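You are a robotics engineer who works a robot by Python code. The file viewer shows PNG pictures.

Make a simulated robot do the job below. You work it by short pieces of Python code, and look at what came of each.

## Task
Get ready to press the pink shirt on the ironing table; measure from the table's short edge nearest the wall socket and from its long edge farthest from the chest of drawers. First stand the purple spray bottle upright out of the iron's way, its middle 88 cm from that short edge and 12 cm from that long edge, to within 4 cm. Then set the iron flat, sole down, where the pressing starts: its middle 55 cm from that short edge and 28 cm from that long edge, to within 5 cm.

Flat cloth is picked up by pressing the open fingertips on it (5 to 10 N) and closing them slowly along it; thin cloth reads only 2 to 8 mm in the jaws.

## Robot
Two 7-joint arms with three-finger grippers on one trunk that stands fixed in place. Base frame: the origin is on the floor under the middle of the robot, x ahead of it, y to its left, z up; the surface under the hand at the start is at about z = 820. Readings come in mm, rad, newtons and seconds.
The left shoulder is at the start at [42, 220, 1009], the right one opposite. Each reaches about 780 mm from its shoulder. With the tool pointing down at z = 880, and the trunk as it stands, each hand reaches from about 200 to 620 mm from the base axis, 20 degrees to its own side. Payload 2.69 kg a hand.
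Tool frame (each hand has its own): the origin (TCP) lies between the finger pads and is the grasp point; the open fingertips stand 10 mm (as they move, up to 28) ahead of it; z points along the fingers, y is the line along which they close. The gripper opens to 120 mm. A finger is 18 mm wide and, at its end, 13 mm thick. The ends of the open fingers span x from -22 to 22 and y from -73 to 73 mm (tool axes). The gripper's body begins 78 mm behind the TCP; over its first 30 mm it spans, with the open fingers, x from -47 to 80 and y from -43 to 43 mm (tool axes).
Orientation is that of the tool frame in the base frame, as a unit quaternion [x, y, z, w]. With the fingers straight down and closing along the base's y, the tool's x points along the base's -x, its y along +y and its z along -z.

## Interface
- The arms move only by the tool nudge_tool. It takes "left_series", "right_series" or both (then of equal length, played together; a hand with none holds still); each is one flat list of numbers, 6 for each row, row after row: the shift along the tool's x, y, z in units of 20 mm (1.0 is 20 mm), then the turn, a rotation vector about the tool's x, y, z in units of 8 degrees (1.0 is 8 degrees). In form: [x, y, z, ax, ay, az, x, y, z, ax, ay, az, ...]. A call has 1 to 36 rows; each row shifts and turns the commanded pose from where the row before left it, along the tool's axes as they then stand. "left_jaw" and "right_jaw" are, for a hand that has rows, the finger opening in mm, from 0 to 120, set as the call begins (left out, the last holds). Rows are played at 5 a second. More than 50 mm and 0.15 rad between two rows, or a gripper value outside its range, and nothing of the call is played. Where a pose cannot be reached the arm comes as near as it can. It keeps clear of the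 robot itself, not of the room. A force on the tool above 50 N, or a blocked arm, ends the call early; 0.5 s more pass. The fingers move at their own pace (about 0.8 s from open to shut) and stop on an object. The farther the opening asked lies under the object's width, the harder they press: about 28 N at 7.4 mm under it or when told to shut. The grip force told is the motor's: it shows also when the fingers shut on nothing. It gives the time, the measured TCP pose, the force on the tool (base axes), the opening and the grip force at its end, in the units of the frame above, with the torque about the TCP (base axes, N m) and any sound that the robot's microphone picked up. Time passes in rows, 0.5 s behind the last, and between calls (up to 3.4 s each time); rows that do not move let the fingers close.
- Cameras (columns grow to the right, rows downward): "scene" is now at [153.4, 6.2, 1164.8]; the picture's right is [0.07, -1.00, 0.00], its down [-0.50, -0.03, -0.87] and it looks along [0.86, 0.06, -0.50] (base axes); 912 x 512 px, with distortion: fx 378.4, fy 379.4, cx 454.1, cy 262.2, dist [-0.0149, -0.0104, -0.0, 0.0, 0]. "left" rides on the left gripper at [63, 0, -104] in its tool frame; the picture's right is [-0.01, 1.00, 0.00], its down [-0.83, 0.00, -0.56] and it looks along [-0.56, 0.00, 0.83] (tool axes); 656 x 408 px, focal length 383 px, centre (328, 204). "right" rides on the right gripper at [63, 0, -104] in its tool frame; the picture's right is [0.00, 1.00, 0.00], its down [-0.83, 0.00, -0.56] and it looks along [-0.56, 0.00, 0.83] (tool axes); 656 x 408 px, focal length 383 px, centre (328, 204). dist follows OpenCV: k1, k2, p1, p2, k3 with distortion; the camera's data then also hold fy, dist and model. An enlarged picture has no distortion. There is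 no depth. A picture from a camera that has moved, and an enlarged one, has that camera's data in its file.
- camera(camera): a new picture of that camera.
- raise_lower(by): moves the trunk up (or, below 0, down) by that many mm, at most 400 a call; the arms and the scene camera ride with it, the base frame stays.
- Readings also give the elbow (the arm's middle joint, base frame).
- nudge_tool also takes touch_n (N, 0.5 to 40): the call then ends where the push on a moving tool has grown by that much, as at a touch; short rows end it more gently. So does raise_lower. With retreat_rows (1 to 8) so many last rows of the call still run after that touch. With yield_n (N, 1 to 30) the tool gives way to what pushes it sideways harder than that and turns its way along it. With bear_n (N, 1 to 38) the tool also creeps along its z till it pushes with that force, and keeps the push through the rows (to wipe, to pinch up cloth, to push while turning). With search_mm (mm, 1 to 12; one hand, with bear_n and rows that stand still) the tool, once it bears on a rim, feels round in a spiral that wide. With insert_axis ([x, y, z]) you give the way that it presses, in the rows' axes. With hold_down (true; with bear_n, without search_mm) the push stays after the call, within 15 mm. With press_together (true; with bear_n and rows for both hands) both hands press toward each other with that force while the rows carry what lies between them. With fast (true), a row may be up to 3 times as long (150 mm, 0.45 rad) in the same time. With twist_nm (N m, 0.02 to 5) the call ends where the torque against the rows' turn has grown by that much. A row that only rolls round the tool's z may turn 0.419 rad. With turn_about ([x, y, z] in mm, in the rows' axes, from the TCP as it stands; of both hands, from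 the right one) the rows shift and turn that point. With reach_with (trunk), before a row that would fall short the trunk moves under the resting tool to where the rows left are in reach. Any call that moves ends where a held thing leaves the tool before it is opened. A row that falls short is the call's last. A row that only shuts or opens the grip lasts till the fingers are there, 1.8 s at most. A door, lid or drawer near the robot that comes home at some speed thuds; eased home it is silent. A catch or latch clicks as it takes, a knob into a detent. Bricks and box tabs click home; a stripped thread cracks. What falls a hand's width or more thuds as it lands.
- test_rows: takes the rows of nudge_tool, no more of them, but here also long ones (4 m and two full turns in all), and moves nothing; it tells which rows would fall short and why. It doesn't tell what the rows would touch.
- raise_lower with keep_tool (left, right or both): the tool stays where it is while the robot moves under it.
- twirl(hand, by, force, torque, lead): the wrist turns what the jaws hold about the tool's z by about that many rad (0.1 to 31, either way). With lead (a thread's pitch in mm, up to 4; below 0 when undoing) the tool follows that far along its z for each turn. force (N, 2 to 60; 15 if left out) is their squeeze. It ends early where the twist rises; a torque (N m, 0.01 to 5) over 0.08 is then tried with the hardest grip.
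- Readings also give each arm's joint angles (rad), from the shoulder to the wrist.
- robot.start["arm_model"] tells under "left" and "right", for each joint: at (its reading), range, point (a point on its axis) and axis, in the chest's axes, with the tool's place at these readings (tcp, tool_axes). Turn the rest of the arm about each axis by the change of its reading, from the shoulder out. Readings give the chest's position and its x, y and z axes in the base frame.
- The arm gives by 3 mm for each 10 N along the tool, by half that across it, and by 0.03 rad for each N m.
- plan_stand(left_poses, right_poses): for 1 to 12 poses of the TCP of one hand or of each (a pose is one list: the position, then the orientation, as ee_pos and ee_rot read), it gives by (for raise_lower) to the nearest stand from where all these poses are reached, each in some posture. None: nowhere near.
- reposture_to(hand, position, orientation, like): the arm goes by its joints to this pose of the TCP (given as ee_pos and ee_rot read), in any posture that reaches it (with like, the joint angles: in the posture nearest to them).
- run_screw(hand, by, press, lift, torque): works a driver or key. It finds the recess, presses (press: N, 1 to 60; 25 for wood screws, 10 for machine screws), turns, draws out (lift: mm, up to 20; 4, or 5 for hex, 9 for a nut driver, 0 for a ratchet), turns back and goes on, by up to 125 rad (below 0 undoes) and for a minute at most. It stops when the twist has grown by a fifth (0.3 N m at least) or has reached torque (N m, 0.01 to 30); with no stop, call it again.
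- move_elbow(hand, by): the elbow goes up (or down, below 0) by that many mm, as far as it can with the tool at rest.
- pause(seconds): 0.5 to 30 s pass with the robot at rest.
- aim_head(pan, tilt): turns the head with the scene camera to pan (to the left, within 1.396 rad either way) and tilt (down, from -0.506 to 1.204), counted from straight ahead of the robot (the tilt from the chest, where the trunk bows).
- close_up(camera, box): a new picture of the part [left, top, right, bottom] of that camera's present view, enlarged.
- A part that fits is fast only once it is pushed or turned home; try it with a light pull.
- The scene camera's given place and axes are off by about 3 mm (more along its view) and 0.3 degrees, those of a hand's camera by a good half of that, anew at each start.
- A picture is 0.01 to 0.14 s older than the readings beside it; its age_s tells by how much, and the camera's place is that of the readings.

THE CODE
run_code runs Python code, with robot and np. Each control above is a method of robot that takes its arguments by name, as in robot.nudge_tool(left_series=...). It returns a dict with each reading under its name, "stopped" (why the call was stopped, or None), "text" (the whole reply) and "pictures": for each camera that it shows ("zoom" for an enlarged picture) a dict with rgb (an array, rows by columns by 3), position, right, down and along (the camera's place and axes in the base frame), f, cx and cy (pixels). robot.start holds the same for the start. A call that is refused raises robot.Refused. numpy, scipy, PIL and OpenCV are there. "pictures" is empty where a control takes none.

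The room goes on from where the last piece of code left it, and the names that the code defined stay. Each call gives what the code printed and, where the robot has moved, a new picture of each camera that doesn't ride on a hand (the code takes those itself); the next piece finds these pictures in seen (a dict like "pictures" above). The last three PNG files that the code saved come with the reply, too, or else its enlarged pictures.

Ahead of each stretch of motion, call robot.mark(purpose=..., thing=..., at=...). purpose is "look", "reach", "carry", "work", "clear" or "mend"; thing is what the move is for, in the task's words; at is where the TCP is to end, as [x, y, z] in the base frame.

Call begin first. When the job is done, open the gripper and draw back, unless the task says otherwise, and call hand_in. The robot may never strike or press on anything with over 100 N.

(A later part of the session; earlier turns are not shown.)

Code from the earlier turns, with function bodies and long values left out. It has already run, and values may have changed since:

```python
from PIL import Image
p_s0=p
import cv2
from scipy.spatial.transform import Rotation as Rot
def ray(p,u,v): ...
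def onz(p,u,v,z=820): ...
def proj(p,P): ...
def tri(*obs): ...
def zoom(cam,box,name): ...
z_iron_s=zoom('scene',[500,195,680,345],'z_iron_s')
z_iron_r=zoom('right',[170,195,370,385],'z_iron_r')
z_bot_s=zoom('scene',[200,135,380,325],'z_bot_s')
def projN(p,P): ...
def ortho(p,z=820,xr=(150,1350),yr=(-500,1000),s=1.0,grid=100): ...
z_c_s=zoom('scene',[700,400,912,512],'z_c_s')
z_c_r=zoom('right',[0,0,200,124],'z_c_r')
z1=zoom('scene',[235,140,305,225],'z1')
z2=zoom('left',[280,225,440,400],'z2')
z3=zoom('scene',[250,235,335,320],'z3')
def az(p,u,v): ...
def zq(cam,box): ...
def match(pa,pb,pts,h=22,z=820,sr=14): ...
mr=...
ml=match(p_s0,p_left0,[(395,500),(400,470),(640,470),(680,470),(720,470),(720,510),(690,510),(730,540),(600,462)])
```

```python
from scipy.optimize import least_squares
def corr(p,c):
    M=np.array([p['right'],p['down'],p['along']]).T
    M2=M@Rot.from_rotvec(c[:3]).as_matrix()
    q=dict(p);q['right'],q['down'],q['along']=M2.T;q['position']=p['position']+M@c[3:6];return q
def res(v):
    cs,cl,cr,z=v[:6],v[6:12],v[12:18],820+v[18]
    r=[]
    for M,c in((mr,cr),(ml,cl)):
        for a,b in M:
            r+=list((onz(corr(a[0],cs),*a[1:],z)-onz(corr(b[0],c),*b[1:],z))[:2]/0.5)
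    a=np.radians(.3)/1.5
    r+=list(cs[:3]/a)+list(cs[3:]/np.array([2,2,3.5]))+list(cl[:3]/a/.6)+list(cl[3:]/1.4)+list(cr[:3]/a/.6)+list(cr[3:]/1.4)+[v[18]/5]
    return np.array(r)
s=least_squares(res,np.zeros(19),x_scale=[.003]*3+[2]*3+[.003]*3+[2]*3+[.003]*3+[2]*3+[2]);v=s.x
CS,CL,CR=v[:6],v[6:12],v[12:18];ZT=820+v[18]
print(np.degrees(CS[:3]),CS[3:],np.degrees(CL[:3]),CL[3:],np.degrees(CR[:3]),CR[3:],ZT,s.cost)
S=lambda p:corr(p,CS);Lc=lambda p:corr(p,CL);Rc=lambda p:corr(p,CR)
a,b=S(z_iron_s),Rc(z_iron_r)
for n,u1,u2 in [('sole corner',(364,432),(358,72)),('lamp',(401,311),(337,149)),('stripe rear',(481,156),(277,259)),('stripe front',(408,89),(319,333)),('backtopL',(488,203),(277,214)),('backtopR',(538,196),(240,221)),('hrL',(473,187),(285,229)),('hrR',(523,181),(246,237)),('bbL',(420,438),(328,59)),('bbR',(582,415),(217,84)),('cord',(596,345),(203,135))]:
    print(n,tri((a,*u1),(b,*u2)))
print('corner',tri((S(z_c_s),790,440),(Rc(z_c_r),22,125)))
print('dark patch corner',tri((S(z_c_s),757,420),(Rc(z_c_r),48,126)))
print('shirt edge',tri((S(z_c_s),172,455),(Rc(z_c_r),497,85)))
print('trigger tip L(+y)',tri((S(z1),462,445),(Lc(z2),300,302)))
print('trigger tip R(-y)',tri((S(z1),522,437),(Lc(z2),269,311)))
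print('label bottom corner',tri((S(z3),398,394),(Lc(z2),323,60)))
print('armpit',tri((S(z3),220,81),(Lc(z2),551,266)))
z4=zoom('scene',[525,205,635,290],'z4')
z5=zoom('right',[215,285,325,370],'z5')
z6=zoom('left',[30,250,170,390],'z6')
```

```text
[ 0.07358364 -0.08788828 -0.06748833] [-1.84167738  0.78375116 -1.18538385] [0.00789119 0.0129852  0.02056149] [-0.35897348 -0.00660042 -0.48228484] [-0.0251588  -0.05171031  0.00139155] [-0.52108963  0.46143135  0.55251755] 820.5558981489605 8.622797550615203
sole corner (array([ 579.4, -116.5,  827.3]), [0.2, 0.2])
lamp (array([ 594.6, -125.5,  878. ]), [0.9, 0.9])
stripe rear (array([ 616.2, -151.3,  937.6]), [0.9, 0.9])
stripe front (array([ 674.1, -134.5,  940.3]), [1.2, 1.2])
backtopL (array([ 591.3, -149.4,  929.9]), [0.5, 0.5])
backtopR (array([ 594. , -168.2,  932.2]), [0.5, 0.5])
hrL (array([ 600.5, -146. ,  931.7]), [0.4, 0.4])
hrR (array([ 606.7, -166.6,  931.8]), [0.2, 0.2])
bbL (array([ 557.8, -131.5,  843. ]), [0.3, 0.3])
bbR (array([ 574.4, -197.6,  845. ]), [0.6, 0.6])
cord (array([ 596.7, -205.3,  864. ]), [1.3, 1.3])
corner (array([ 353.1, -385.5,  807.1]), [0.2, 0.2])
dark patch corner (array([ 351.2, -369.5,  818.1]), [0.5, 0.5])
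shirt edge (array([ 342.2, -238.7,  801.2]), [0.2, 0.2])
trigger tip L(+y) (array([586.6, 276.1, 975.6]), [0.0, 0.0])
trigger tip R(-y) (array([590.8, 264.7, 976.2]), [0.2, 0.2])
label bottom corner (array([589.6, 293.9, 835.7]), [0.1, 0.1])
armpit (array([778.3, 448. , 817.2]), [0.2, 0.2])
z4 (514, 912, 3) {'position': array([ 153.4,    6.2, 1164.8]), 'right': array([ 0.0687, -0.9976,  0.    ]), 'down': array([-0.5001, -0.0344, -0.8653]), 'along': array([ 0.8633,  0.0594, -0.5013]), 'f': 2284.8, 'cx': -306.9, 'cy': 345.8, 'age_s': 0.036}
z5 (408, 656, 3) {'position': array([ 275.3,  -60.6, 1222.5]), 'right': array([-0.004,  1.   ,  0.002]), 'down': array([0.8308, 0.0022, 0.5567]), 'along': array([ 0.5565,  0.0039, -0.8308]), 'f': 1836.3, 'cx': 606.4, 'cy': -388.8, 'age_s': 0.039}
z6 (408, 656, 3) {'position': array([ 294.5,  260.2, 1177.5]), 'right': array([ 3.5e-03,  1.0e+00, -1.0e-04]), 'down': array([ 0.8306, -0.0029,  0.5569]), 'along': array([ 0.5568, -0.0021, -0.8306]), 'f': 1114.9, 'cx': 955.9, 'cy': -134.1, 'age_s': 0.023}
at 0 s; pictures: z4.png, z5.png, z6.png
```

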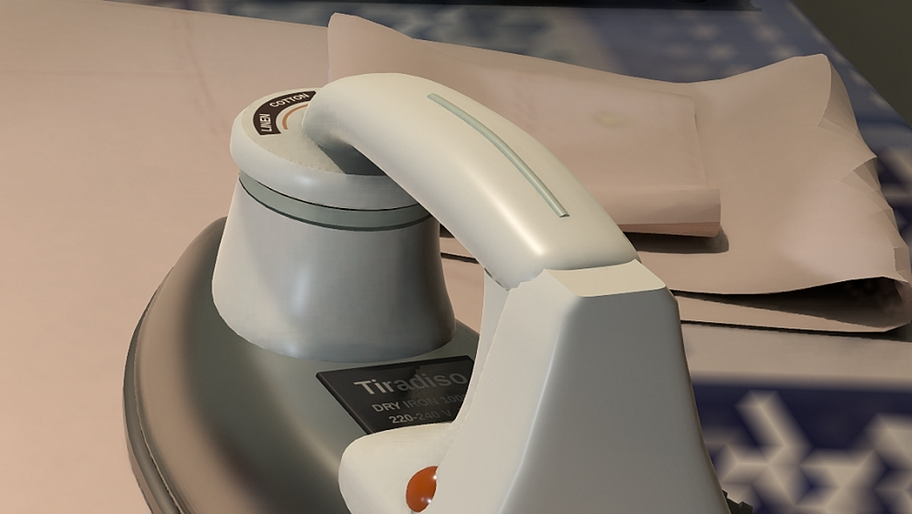

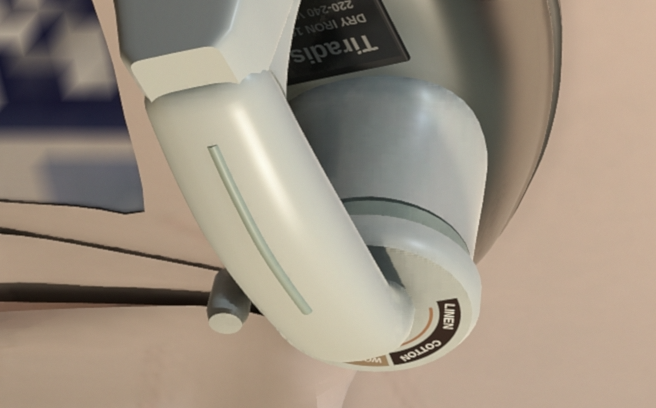

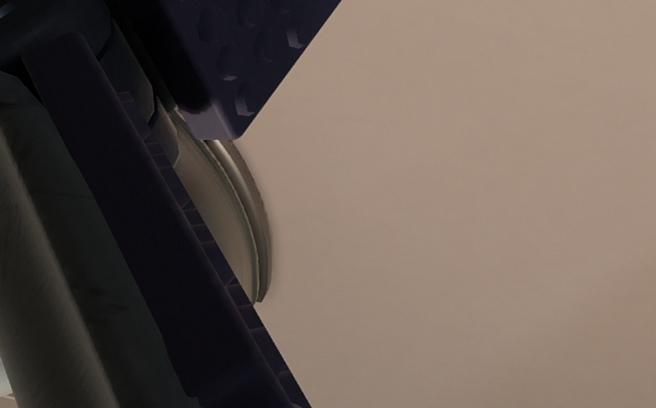

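```python
a,b=S(z4),Rc(z5)
print('stripe rear',tri((a,563,215),(b,213,147)));print('stripe front',tri((a,433,95),(b,308,313)))
print('dial label corner',tri((a,260,136),(b,457,298)));print('dial label corner2',tri((a,281,132),(b,438,302)))
print('plate front L',tri((a,317,373),(b,410,59)))
print('tip',onz(Lc(z6),262,302,824),onz(Lc(z6),256,301,832))
for uv in [(232,142),(255,185),(268,225),(272,260),(268,290)]: print(onz(Lc(z6),*uv,824).round())
for z in (895,905,915): print('lever',onz(b,226,322,z).round())
def inter(p1,a1,p2,a2):
    d1=np.array([np.cos(np.radians(a1)),np.sin(np.radians(a1))]);d2=np.array([np.cos(np.radians(a2)),np.sin(np.radians(a2))])
    t=np.linalg.solve(np.array([d1,-d2]).T,p2['position'][:2]-p1['position'][:2]);return p1['position'][:2]+t[0]*d1
a1=(az(S(z3),360,310)[0]+az(S(z3),595,290)[0])/2;a2=(az(Lc(z2),248,170)[0]+az(Lc(z2),378,190)[0])/2
print('bottle body',inter(S(z3),a1,Lc(z2),a2))
a1=(az(S(z1),411,355)[0]+az(S(z1),569,332)[0])/2
print('collar az',a1,'left edge az', az(Lc(z2),374,385))
def Rtool(yaw,tilt):
    # tilt: degrees from straight down, toward heading yaw
    return Rot.from_euler('z',yaw,degrees=True)*Rot.from_euler('y',-tilt,degrees=True)*Rot.from_quat([0,1,0,0])
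def pose(P,yaw,tilt): return list(map(float,P))+list(Rtool(yaw,tilt).as_quat())
for t in (20,30,40,50):
    print(t,robot.plan_stand(left_poses=[pose([615,283,1032],25,t),pose([460,497,1032],25,t)])['text'][:200])
for t in (10,20,30,40):
    print(t,robot.plan_stand(right_poses=[pose([650,-141,925],15,t),pose([650,-141,975],15,t)])['text'][:200],robot.plan_stand(right_poses=[pose([595,155,925],30,t),pose([595,155,975],30,t)])['text'][:200])
```

```text
stripe rear (array([ 616.9, -151.6,  937.1]), [0.7, 0.7])
stripe front (array([ 674.4, -134.3,  940.4]), [1.0, 1.0])
dial label corner (array([ 704.1, -100.3,  914.7]), [1.0, 1.0])
dial label corner2 (array([ 703.5, -105.3,  916.3]), [1.1, 1.1])
plate front L (array([ 663.2, -114.7,  867.6]), [0.9, 0.9])
tip [ 801.8217001  -101.25280275  824.        ] [789.51100598 -95.83417728 832.        ]
[682. -73. 824.]
[712. -73. 824.]
[741. -77. 824.]
[768. -84. 824.]
[792. -95. 824.]
lever [ 744. -169.  895.]
lever [ 729. -166.  905.]
lever [ 715. -163.  915.]
bottle body [622.64140415 286.56552891]
collar az 30.500122288927443 left edge az (np.float64(7.803734857352068), np.float64(-29.975956311464234))
20 by: None
30 by: 0.0
40 by: 0.0
50 by: 0.0
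10 by: None by: None
20 by: None by: None
30 by: 0.0 by: None
40 by: 0.0 by: None
at 0 s; pictures: scene
```

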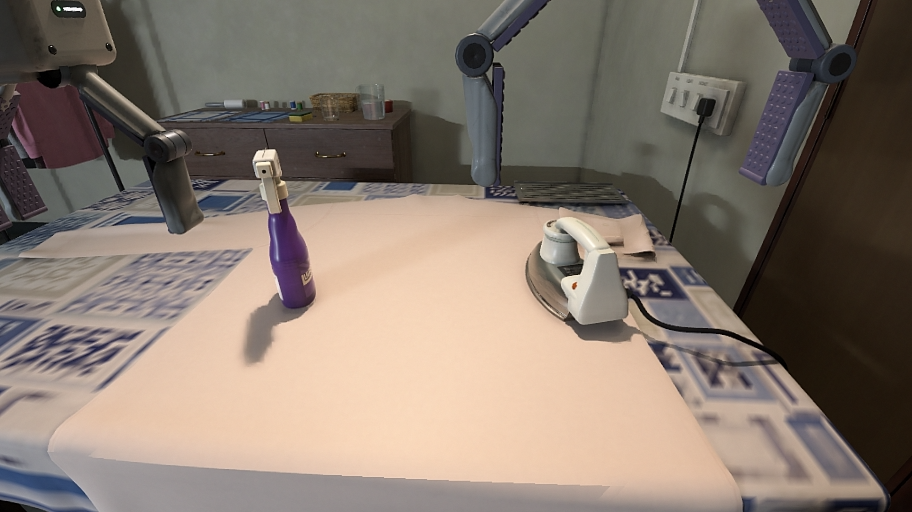

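```python
GI=np.array([347+280,-383+550.])
for t in (40,45,50,55,60):
  row=[]
  for yaw in (16,25,35,45):
    h=np.array([np.cos(np.radians(yaw)),np.sin(np.radians(yaw))]);P=GI-28*h
    row.append((yaw,robot.plan_stand(right_poses=[pose([*P,928],yaw,t)])['text'],robot.plan_stand(right_poses=[pose([*P,928],yaw,t),pose([*P,975],yaw,t)])['text']))
  print(t,row)
```

```text
40 [(16, 'by: None', 'by: None'), (25, 'by: None', 'by: None'), (35, 'by: None', 'by: None'), (45, 'by: None', 'by: None')]
45 [(16, 'by: None', 'by: None'), (25, 'by: 0.0', 'by: 0.0'), (35, 'by: 0.0', 'by: 0.0'), (45, 'by: 0.0', 'by: None')]
50 [(16, 'by: 0.0', 'by: 0.0'), (25, 'by: 0.0', 'by: 0.0'), (35, 'by: 0.0', 'by: 0.0'), (45, 'by: 0.0', 'by: 0.0')]
55 [(16, 'by: 0.0', 'by: 0.0'), (25, 'by: 0.0', 'by: 0.0'), (35, 'by: 0.0', 'by: 0.0'), (45, 'by: 0.0', 'by: 0.0')]
60 [(16, 'by: -100.0', 'by: -100.0'), (25, 'by: 0.0', 'by: 0.0'), (35, 'by: 0.0', 'by: 0.0'), (45, 'by: 0.0', 'by: 0.0')]
at 0 s; pictures: scene
```

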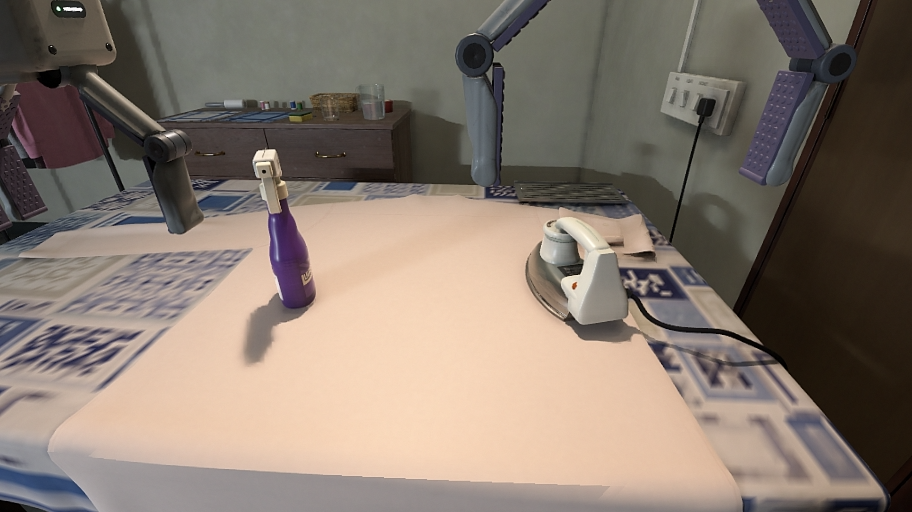

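```python
from scipy.spatial.transform import Slerp
from scipy.interpolate import BSpline
cmd={h:(np.array(robot.start[h+'_ee_pos'],float),Rot.from_quat(robot.start[h+'_ee_rot'])) for h in('left','right')}
def ease(n):
    t=np.arange(1,n+1)/n;return 0.5-0.5*np.cos(np.pi*t)
def path(start,ctrl,R1,n,rspan=(0,1),lin=False):
    # smooth curve from start by control points to ctrl[-1]
    P=np.array([start[0]]+[np.array(c,float) for c in ctrl]);k=min(2,len(P)-1)
    kn=np.r_[[0]*k,np.linspace(0,1,len(P)-k+1),[1]*k]
    D=BSpline(kn,P,k)(np.linspace(0,1,600));s=np.r_[0,np.cumsum(np.linalg.norm(np.diff(D,axis=0),axis=1))];s/=max(s[-1],1e-9)
    e=np.arange(1,n+1)/n if lin else ease(n);sl=Slerp([0,1],Rot.concatenate([start[1],R1]))
    return [(np.array([np.interp(u,s,D[:,i]) for i in range(3)]),sl(float(np.clip((u-rspan[0])/(rspan[1]-rspan[0]),0,1)))) for u in e]
def rows(start,poses):
    out=[];P,R=start
    for Q,T in poses:
        out+=list(R.inv().apply(Q-P)/20)+list(np.degrees((R.inv()*T).as_rotvec())/8);P,R=Q,T
    return [float(round(x,5)) for x in out]
def show(r,h):
    print('t',r['time_s'],'stopped',r['stopped'])
    for k in('ee_pos','ee_rot','wrist_force','torque','opening','gripper_force','joint angles'):print(' ',h,k,r[h+'_'+k])
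    for l in r['text'].split('\n'):
        if not l.startswith(('left_','right_','time_s','chest axes','head','trunk')):print(' ',l)
def go(h,poses,jaw=None,**kw):
    a={h+'_series':rows(cmd[h],poses)}
    if jaw is not None:a[h+'_jaw']=jaw
    r=robot.nudge_tool(**a,**kw)
    cmd[h]=poses[-1] if not r['stopped'] else (np.array(r[h+'_ee_pos'],float),Rot.from_quat(r[h+'_ee_rot']))
    show(r,h);print('  cmd',cmd[h][0].round(1),cmd[h][1].as_quat().round(3));return r
def hv(y):return np.array([np.cos(np.radians(y)),np.sin(np.radians(y)),0])
B0=np.array([622.6,286.6,0]);RB=Rtool(24,40)
GB=B0-12*hv(24)+[0,0,1040];PB=GB-65*RB.apply([0,0,1])
TB=np.array([468,497,1040])-12*hv(24)
p1=path(cmd['left'],[PB-70*hv(24)+[0,0,25],PB],RB,11)
p2=path(p1[-1],[GB],RB,4)
p3=path(p2[-1],[GB+[0,0,45],TB+[0,0,45],TB],RB,12)
p4=path(p3[-1],[TB-110*RB.apply([0,0,1])],RB,5)
print(GB,PB,TB)
print(robot.test_rows(left_series=rows(cmd['left'],p1+p2+p3+p4))['text'])
RI=Rtool(16,46);I0=np.array([566,-164.5,0]);GIr=I0+100*hv(16)+[0,0,931];PI=GIr-75*RI.apply([0,0,1])
RI2=Rtool(32,46);TI=np.array([628,167,931])-22*hv(32)
q1=path(cmd['right'],[PI],RI,11);q2=path(q1[-1],[GIr],RI,4);q3=path(q2[-1],[GIr+[0,0,55],TI+[0,0,55],TI],RI2,14,rspan=(.1,.9));q4=path(q3[-1],[TI-130*RI2.apply([0,0,1])],RI2,5)
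print(robot.test_rows(right_series=rows(cmd['right'],q1+q2+q3+q4))['text'])
```

```text
[ 611.63745451  281.71916028 1040.        ] [ 573.46843394  264.72521744 1089.7928888 ] [ 457.03745451  492.11916028 1040.        ]
every row is in reach
every row is in reach
at 0 s; pictures: scene
```

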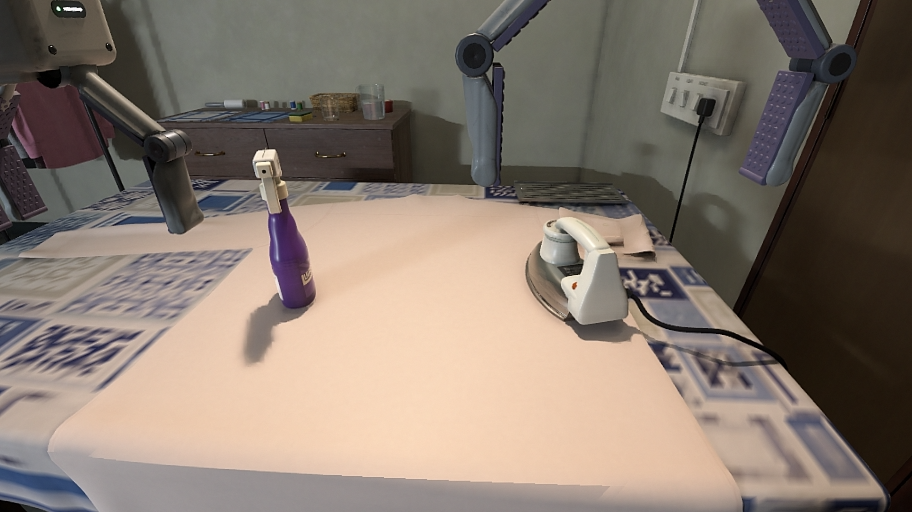

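```python
robot.mark(purpose='reach',thing='purple spray bottle',at=[float(x) for x in GB.round()])
r=go('left',p1,jaw=70)
pl1=robot.camera(camera='left')['pictures']['left']
im=cv2.resize(pl1['rgb'],None,fx=2,fy=2,interpolation=cv2.INTER_CUBIC)
for P in [B0+[0,0,1045]-32*hv(24),B0+[0,0,1045]+20*hv(24),B0+[0,0,1034]-48*hv(24),[588.7,270.4,976]]:
    u=proj(Lc(pl1),P)*2;cv2.circle(im,(int(u[0]),int(u[1])),4,(255,0,0),-1)
Image.fromarray(im).save('l1.png')
```

```text
t 2.6 stopped None
  left ee_pos [573.4, 265.4, 1089.8]
  left ee_rot [-0.195, 0.92, 0.072, 0.333]
  left wrist_force [-0.7, -0.4, -1.2]
  left torque [0.03, -0.01, -0.03]
  left opening 69.8
  left gripper_force 0.0
  left joint angles [2.74, 0.578, 1.187, 1.339, 1.557, 1.475, -2.063]
  left joints allow a turn about the tool's z of: [0.873, -5.061]
  chest position: [23.8, 1.0, 1014.8]
  cmd [ 573.5  264.7 1089.8] [-0.195  0.919  0.071  0.335]
at 3 s; pictures: scene, l1.png
```

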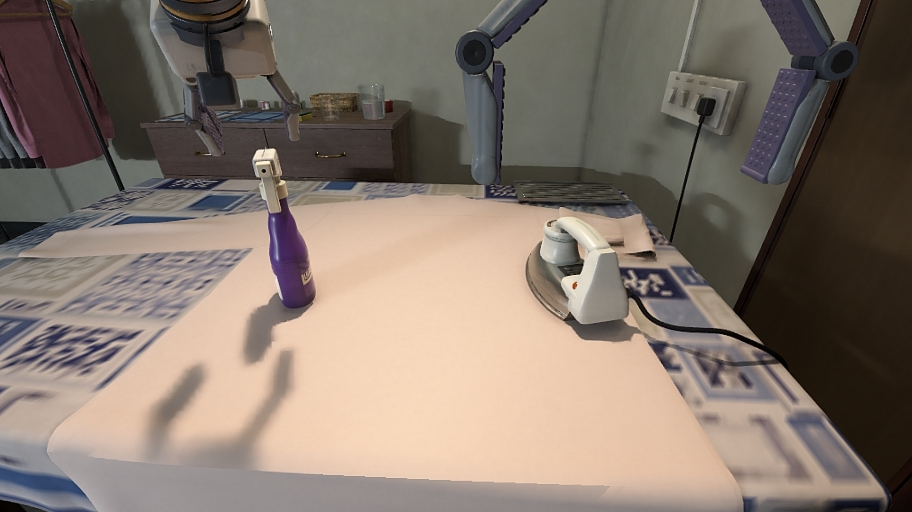

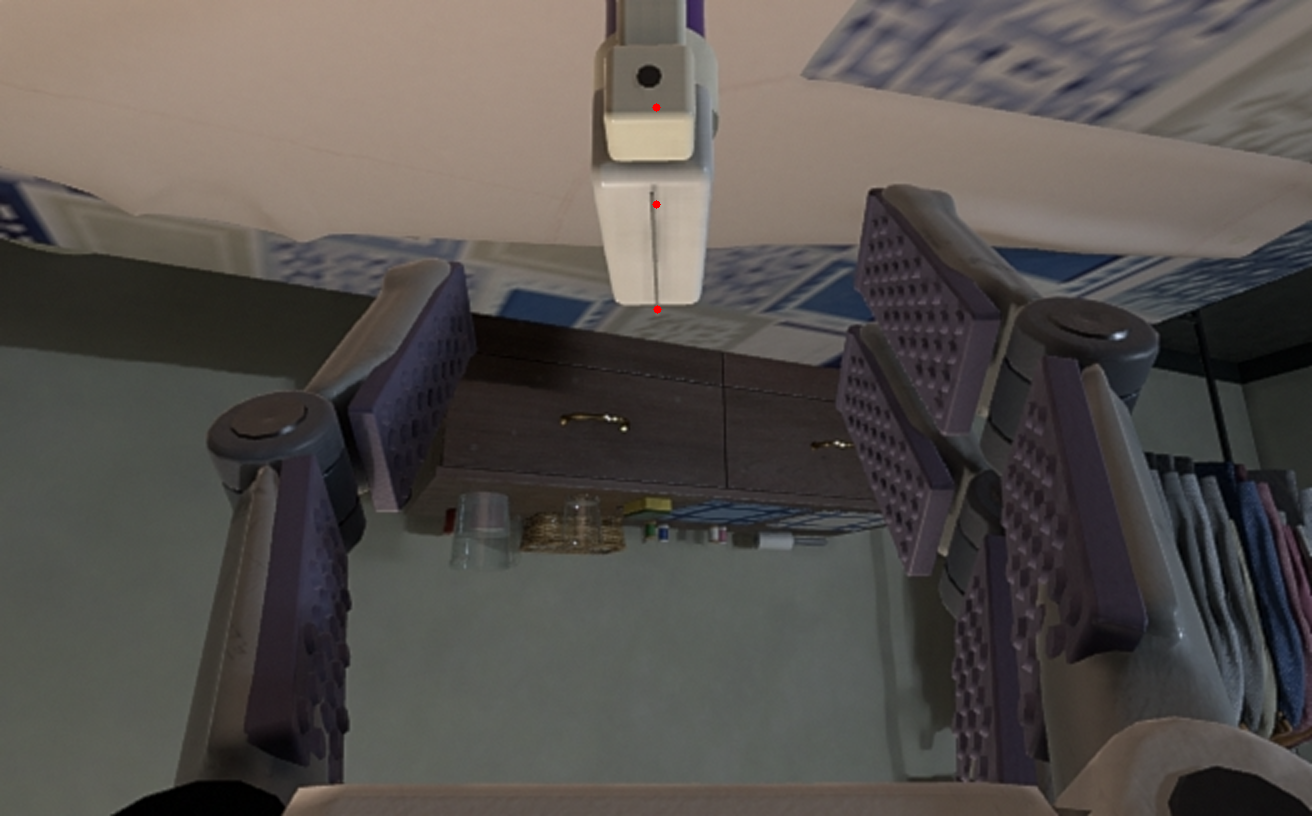

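```python
for n,u1,u2 in [('hole',(421,191),(649,76)),('fin front',(411,107),(652,193)),('fin back',(430,49),(657,310)),('front top -y',(476,121),(599,182)),('front top +y',(357,126),(706,182)),('back top -y',(487,60),(616,303))]:
    X,e=tri((S(z1),*u1),(Lc(pl1),u2[0]/2,u2[1]/2));print(n,X,e,'along',((X-B0)@hv(24)).round(1),'side',((X-B0)@hv(114)).round(1))
```

```text
hole [ 570.1  261.4 1035.8] [0.5, 0.5] along -58.2 side -1.7
fin front [ 586.4  268.9 1047.6] [0.6, 0.6] along -40.3 side -1.4
fin back [ 641.   294.  1045.7] [0.7, 0.7] along 19.8 side -0.7
front top -y [ 594.1  260.7 1042.9] [0.7, 0.7] along -36.6 side -12.1
front top +y [ 582.8  278.8 1044.7] [0.5, 0.5] along -39.5 side 9.1
back top -y [ 648.8  285.5 1041.8] [0.3, 0.3] along 23.5 side -11.7
at 3 s; pictures: none, as the robot has not moved
```

```python
GB=B0-12*hv(24)-1.2*hv(114)+[0,0,1038.5]
r=go('left',path(cmd['left'],[GB],RB,5))
r=go('left',[cmd['left']],jaw=12)
pl2=robot.camera(camera='left')['pictures']['left'];Image.fromarray(pl2['rgb']).save('l2.png')
zz=zoom('scene',[170,80,400,330],'zz')
```

```text
t 4.1 stopped None
  left ee_pos [613.2, 280.4, 1036.7]
  left ee_rot [-0.195, 0.92, 0.072, 0.333]
  left wrist_force [1.0, 0.3, 0.2]
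  left torque [-0.01, -0.02, 0.02]
  left opening 69.8
  left gripper_force 0.1
  left joint angles [2.618, 0.572, 1.147, 1.272, 1.499, 1.347, -2.08]
  left joints allow a turn about the tool's z of: [0.873, -5.061]
  chest position: [23.8, 1.0, 1014.8]
  cmd [ 612.1  280.6 1038.5] [-0.195  0.919  0.071  0.335]
t 5.2 stopped None
  left ee_pos [613.2, 280.4, 1037.0]
  left ee_rot [-0.194, 0.92, 0.071, 0.333]
  left wrist_force [0.9, 0.2, -0.2]
  left torque [-0.01, 0.01, 0.03]
  left opening 24.1
  left gripper_force 27.8
  left joint angles [2.62, 0.572, 1.147, 1.272, 1.499, 1.347, -2.079]
  left joints allow a turn about the tool's z of: [0.873, -5.061]
  chest position: [23.7, 1.0, 1014.8]
  cmd [ 612.1  280.6 1038.5] [-0.195  0.919  0.071  0.335]
zz (514, 912, 3) {'position': array([ 153.9,    6.2, 1163.9]), 'right': array([ 0.0689, -0.9976,  0.    ]), 'down': array([-0.5001, -0.0345, -0.8653]), 'along': array([ 0.8632,  0.0596, -0.5013]), 'f': 766.0, 'cx': 803.8, 'cy': 375.1, 'age_s': 0.049}
at 5 s; pictures: scene, l2.png, zz.png
```

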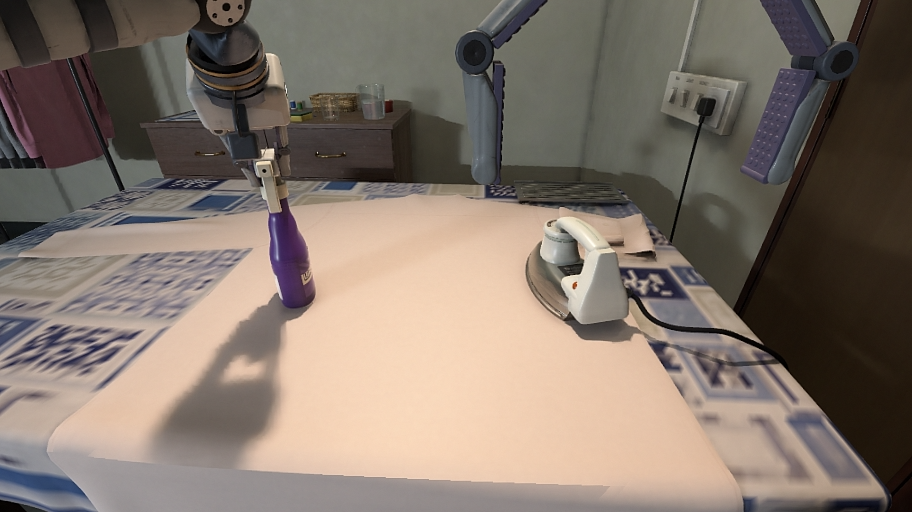

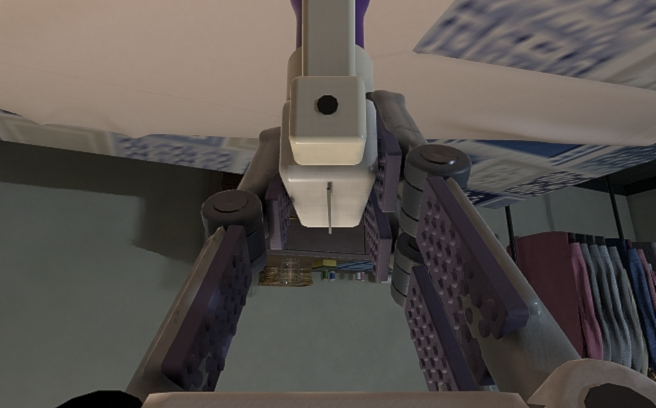

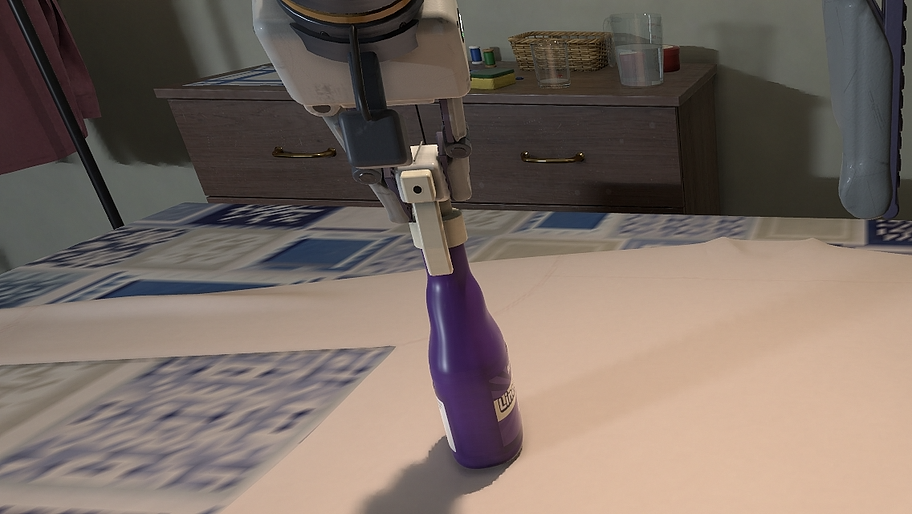

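```python
TB=GB+np.array([468,497,0])-B0
robot.mark(purpose='carry',thing='purple spray bottle',at=[float(x) for x in TB.round()])
r=go('left',path(cmd['left'],[GB+[0,0,50],TB+[0,0,50],TB+[0,0,10]],RB,14))
pl3=robot.camera(camera='left')['pictures']['left'];Image.fromarray(pl3['rgb']).save('l3.png')
zz=zoom('scene',[0,130,260,420],'zz')
```

```text
t 8.5 stopped None
  left ee_pos [457.8, 492.6, 1048.9]
  left ee_rot [-0.194, 0.92, 0.072, 0.332]
  left wrist_force [0.4, -1.0, -4.3]
  left torque [-0.04, 0.03, 0.01]
  left opening 24.1
  left gripper_force 27.6
  left joint angles [2.69, 1.346, 1.443, 1.688, 1.337, 1.616, -2.473]
  left joints allow a turn about the tool's z of: [0.524, -5.411]
  chest position: [23.5, 1.3, 1016.7]
  cmd [ 457.5  491.  1048.5] [-0.195  0.919  0.071  0.335]
zz (514, 912, 3) {'position': array([ 153.4,    6.6, 1165.2]), 'right': array([ 6.890e-02, -9.976e-01,  3.000e-04]), 'down': array([-0.5003, -0.0349, -0.8651]), 'along': array([ 0.8631,  0.0594, -0.5015]), 'f': 631.4, 'cx': 858.8, 'cy': 233.7, 'age_s': 0.034}
at 8 s; pictures: scene, l3.png, zz.png
```

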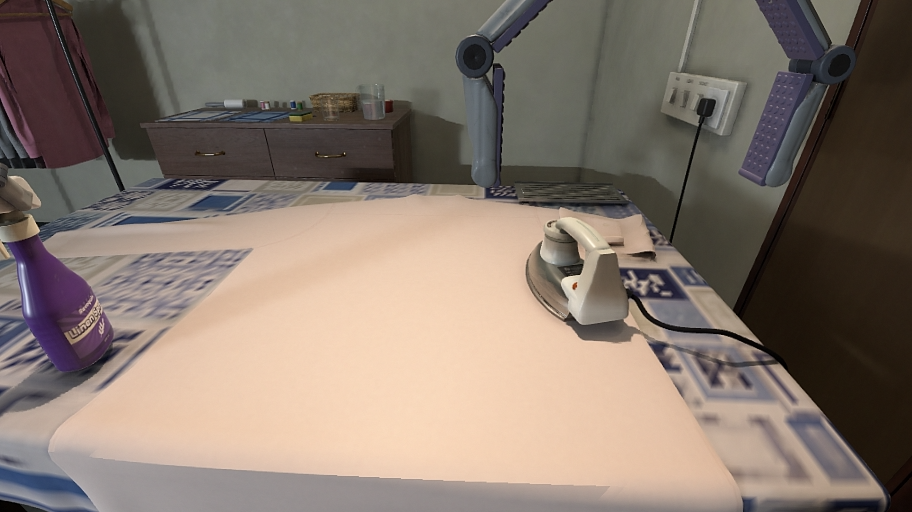

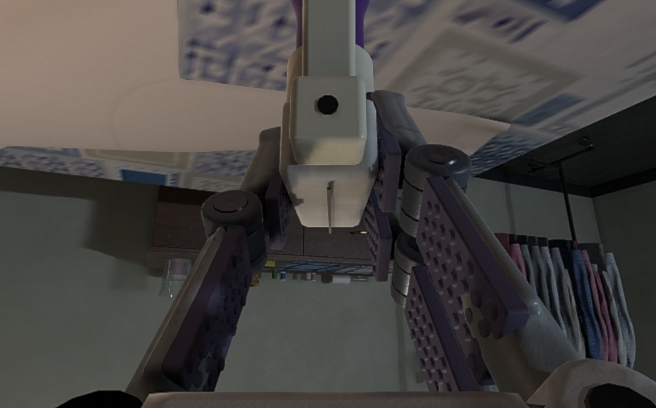

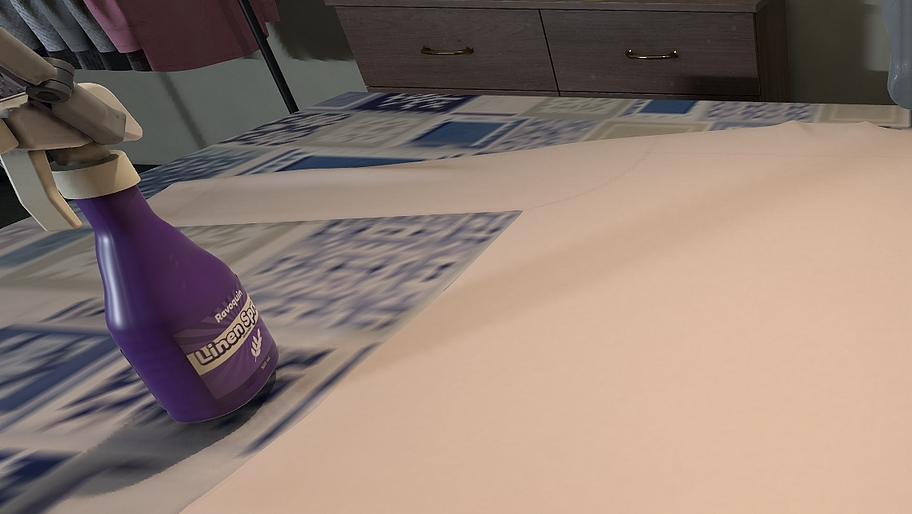

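```python
r=go('left',path(cmd['left'],[TB+[0,0,-8]],RB,8,lin=True),touch_n=3.0)
zz=zoom('scene',[0,160,200,400],'zz')
```

```text
t 10.6 stopped stopped in row 8 (left hand): the force on the tool changed by as much as was asked; the commanded pose now lies on the row's line, as far along as the tool got
  left ee_pos [457.4, 491.9, 1036.9]
  left ee_rot [-0.194, 0.92, 0.073, 0.334]
  left wrist_force [0.7, -0.1, -3.1]
  left torque [-0.04, -0.03, 0.03]
  left opening 24.1
  left gripper_force 28.2
  left joint angles [2.676, 1.368, 1.429, 1.723, 1.323, 1.59, -2.456]
  left joints allow a turn about the tool's z of: [0.524, -5.411]
  chest position: [23.3, 1.1, 1016.7]
  stopped in row 8 (left hand): the force on the tool changed by as much as was asked; the commanded pose now lies on the row's line, as far along as the tool got
  cmd [ 457.4  491.9 1036.9] [-0.194  0.92   0.073  0.334]
zz (514, 912, 3) {'position': array([ 153.2,    6.4, 1165.2]), 'right': array([ 6.890e-02, -9.976e-01,  2.000e-04]), 'down': array([-0.5001, -0.0347, -0.8653]), 'along': array([ 0.8632,  0.0595, -0.5013]), 'f': 765.6, 'cx': 1041.5, 'cy': 218.1, 'age_s': 0.032}
at 11 s; pictures: scene, zz.png
```

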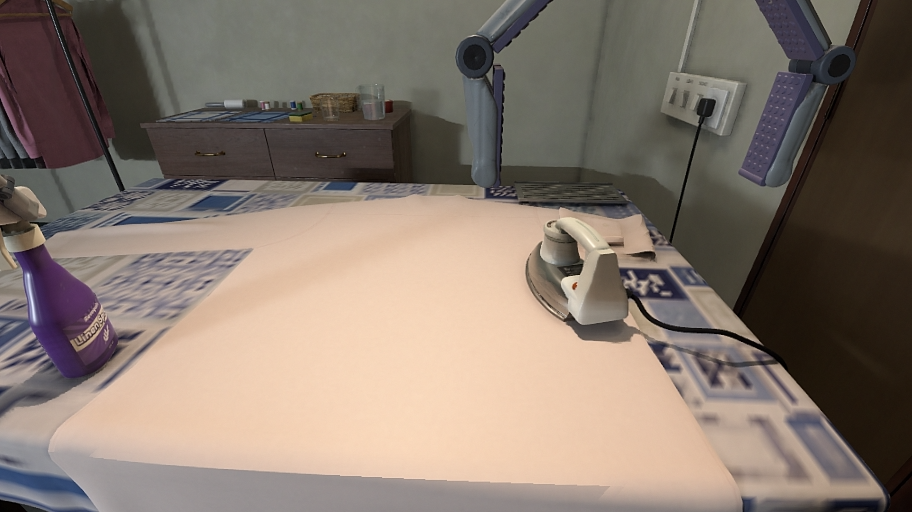

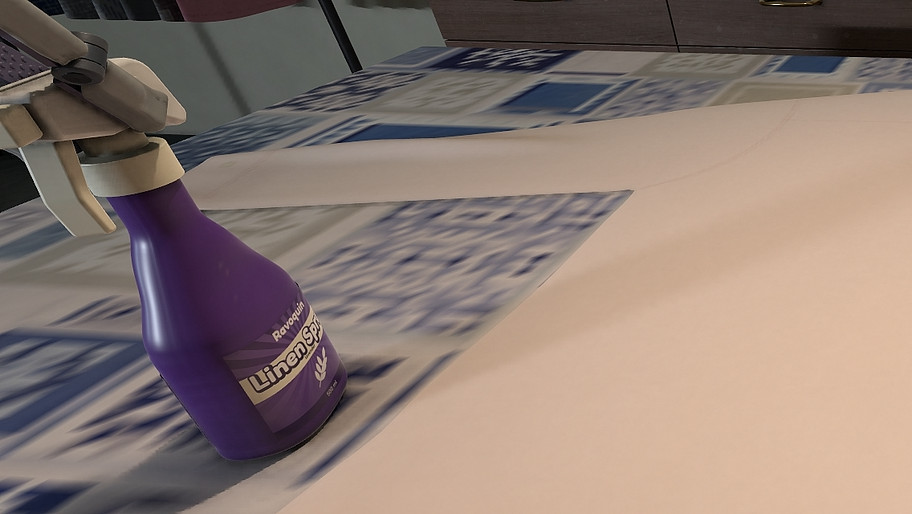

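```python
P0=cmd['left'][0]+[0,0,-1.0];CLp=P0-135*RB.apply([0,0,1])
pp=path((P0,RB),[CLp],RB,7)
t=robot.test_rows(left_series=rows(cmd['left'],[(P0,RB)]+pp))['text'];print(t)
assert 'every row' in t
robot.mark(purpose='clear',thing='purple spray bottle',at=[float(x) for x in CLp.round()])
r=go('left',[(P0,RB)]*4+pp,jaw=70)
pl4=robot.camera(camera='left')['pictures']['left'];Image.fromarray(pl4['rgb']).save('l4.png')
zb=zoom('scene',[0,160,200,400],'zb')
```

```text
every row is in reach
t 13.1 stopped None
  left ee_pos [378.4, 458.0, 1140.3]
  left ee_rot [-0.194, 0.92, 0.067, 0.333]
  left wrist_force [-0.3, -0.8, -0.2]
  left torque [-0.02, -0.01, 0.02]
  left opening 69.8
  left gripper_force 0.1
  left joint angles [2.791, 1.279, 1.728, 1.728, 1.426, 1.998, -2.433]
  left joints allow a turn about the tool's z of: [0.524, -5.411]
  chest position: [23.3, 0.9, 1016.9]
  cmd [ 378.1  456.6 1139.3] [-0.195  0.919  0.071  0.335]
zb (514, 912, 3) {'position': array([ 153.1,    6.2, 1165.4]), 'right': array([ 0.0689, -0.9976,  0.    ]), 'down': array([-0.5001, -0.0345, -0.8653]), 'along': array([ 0.8632,  0.0596, -0.5013]), 'f': 765.6, 'cx': 1041.5, 'cy': 218.1, 'age_s': 0.053}
at 13 s; pictures: scene, l4.png, zb.png
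```

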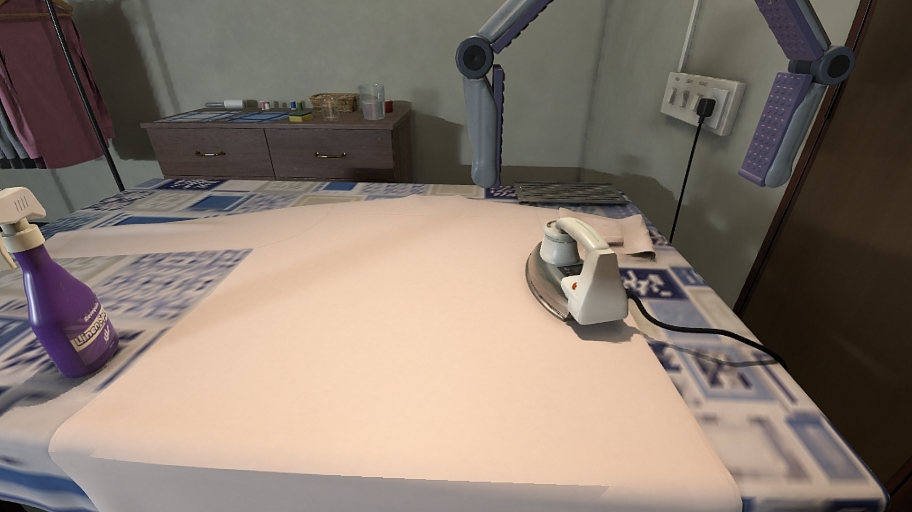

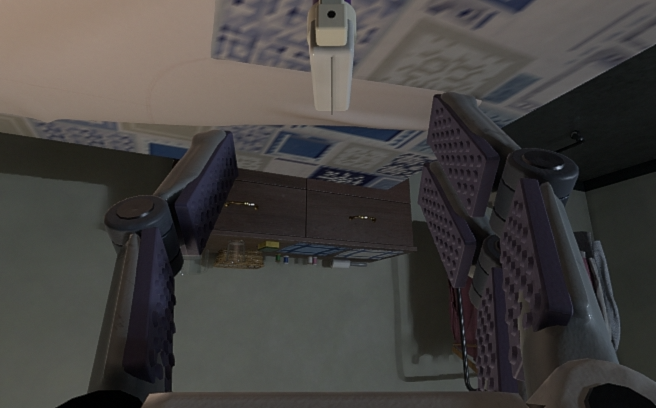

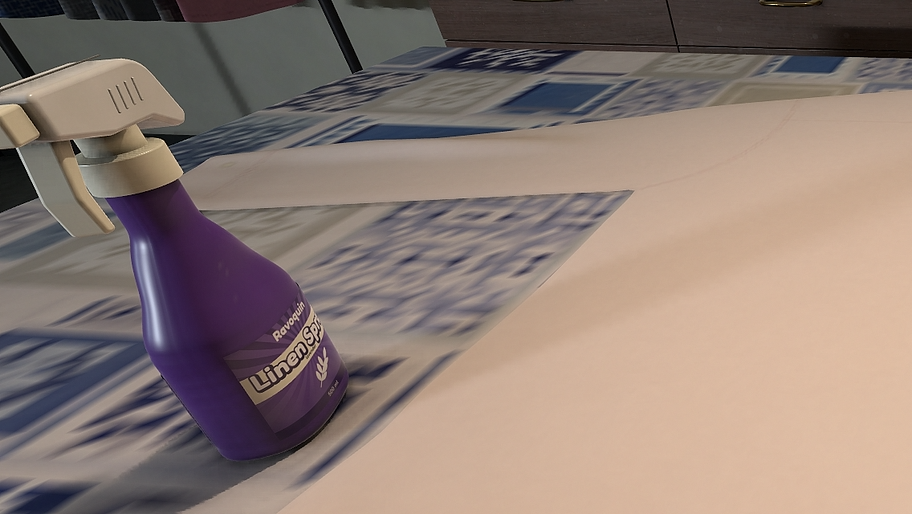

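```python
for uv in [(222,456),(245,461),(290,450),(325,425),(346,392)]: print(onz(S(zb),*uv,822).round())
robot.mark(purpose='reach',thing='iron',at=[float(x) for x in GIr.round()])
q1=path(cmd['right'],[PI-70*RI.apply([0,0,1]),PI],RI,13)
t=robot.test_rows(right_series=rows(cmd['right'],q1))['text'];print(t);assert 'every row' in t
r=go('right',q1,jaw=70)
pr1=robot.camera(camera='right')['pictures']['right']
im=cv2.resize(pr1['rgb'],None,fx=2,fy=2,interpolation=cv2.INTER_CUBIC)
for P in [[616.9,-151.6,937.1],[674.4,-134.3,940.4],[591.3,-149.4,929.9],[594,-168.2,932.2],[704.1,-100.3,914.7]]:
    u=proj(Rc(pr1),P)*2;cv2.circle(im,(int(u[0]),int(u[1])),3,(255,0,0),-1)
Image.fromarray(im).save('r1.png')
```

```text
[434. 507. 822.]
[431. 490. 822.]
[441. 471. 822.]
[461. 468. 822.]
[489. 480. 822.]
every row is in reach
t 16.2 stopped None
  right ee_pos [610.3, -153.1, 982.3]
  right ee_rot [-0.127, 0.911, 0.054, 0.387]
  right wrist_force [-0.3, 0.5, 0.4]
  right torque [-0.01, -0.03, 0.0]
  right opening 69.9
  right gripper_force 0.0
  right joint angles [2.489, 0.66, 1.21, 1.574, -1.662, -0.901, 0.74]
  right joints allow a turn about the tool's z of: [2.269, -3.665]
  chest position: [23.1, 0.9, 1017.1]
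  cmd [ 610.3 -151.8  983.1] [-0.128  0.912  0.054  0.387]
at 16 s; pictures: scene, r1.png
```

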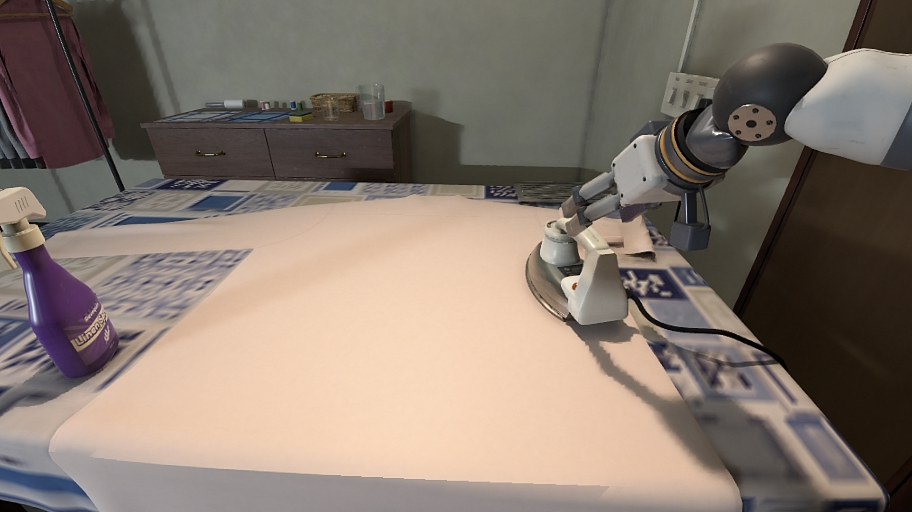

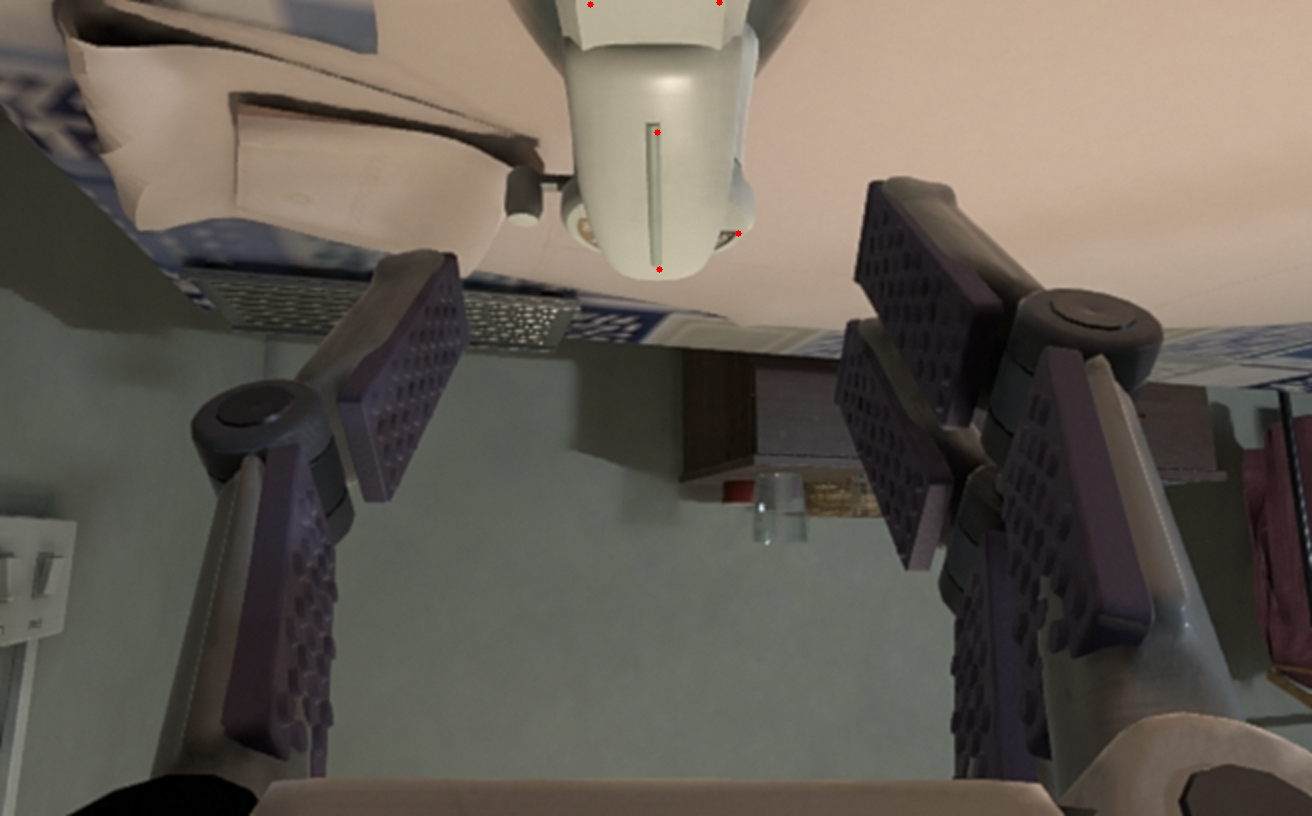

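```python
a,b,c=S(z4),Rc(z5),Rc(pr1)
def rep(n,t):
    X,e=t;print(n,X,e,'s',((X-I0)@hv(16)).round(1),'side',((X-I0)@hv(106)).round(1))
rep('lever top',tri((b,226,322),(c,523/2,220/2)))
rep('stripe rear',tri((a,563,215),(b,213,147),(c,653/2,125/2)))
rep('stripe front',tri((a,433,95),(b,308,313),(c,656/2,268/2)))
rep('hrL',tri((a,543,269),(b,240,82),(c,722/2,47/2)))
rep('hrR',tri((a,637,259),(b,148,100),(c,583/2,49/2)))
zz=zoom('scene',[520,150,740,340],'zz')
```

```text
lever top [ 722.  -164.4  910.5] [0.2, 0.2] s 150.0 side -42.9
stripe rear [ 618.2 -152.   935.9] [0.8, 0.9, 0.7] s 53.6 side -2.4
stripe front [ 675.9 -134.7  939.5] [1.0, 1.1, 0.1] s 113.9 side -1.6
hrL [ 602.1 -144.9  930.3] [0.8, 1.0, 1.1] s 40.1 side 8.9
hrR [ 608.2 -166.7  930.5] [0.6, 0.7, 0.8] s 40.0 side -13.7
zz (514, 912, 3) {'position': array([ 152.9,    6.2, 1165.7]), 'right': array([ 0.0689, -0.9976,  0.    ]), 'down': array([-0.5001, -0.0346, -0.8653]), 'along': array([ 0.8632,  0.0596, -0.5013]), 'f': 1011.1, 'cx': -20.0, 'cy': 303.5, 'age_s': 0.055}
at 16 s; pictures: zz.png
```

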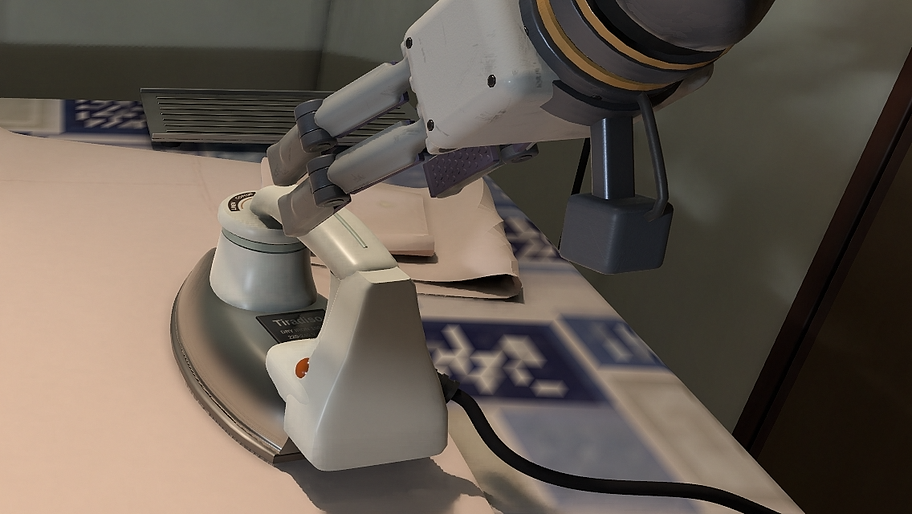

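```python
GIr=I0+100*hv(16)-1.5*hv(106)+[0,0,930.5]
r=go('right',path(cmd['right'],[GIr],RI,6))
if not r['stopped'] and np.linalg.norm(r['right_wrist_force'])<4:
    r=go('right',[cmd['right']],jaw=0)
pr2=robot.camera(camera='right')['pictures']['right'];Image.fromarray(pr2['rgb']).save('r2.png')
zz=zoom('scene',[510,170,720,340],'zz')
```

```text
t 17.8 stopped None
  right ee_pos [664.5, -139.1, 930.3]
  right ee_rot [-0.127, 0.912, 0.056, 0.386]
  right wrist_force [-0.1, -0.2, -0.3]
  right torque [-0.01, 0.01, -0.03]
  right opening 69.9
  right gripper_force 0.1
  right joint angles [2.339, 0.515, 1.175, 1.325, -1.656, -0.771, 0.663]
  right joints allow a turn about the tool's z of: [2.269, -3.665]
  chest position: [23.2, 0.9, 1017.1]
  cmd [ 662.5 -138.4  930.5] [-0.128  0.912  0.054  0.387]
t 18.7 stopped None
  right ee_pos [664.2, -138.7, 930.6]
  right ee_rot [-0.127, 0.911, 0.056, 0.388]
  right wrist_force [0.8, 0.9, 0.2]
  right torque [0.03, -0.01, -0.01]
  right opening 31.2
  right gripper_force 27.5
  right joint angles [2.339, 0.515, 1.175, 1.328, -1.658, -0.771, 0.667]
  right joints allow a turn about the tool's z of: [2.269, -3.665]
  chest position: [23.1, 1.0, 1017.1]
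  cmd [ 662.5 -138.4  930.5] [-0.128  0.912  0.054  0.387]
zz (514, 912, 3) {'position': array([ 152.9,    6.3, 1165.7]), 'right': array([ 6.890e-02, -9.976e-01,  1.000e-04]), 'down': array([-0.5001, -0.0346, -0.8653]), 'along': array([ 0.8632,  0.0596, -0.5013]), 'f': 1133.3, 'cx': -30.8, 'cy': 278.6, 'age_s': 0.023}
at 19 s; pictures: scene, r2.png, zz.png
```

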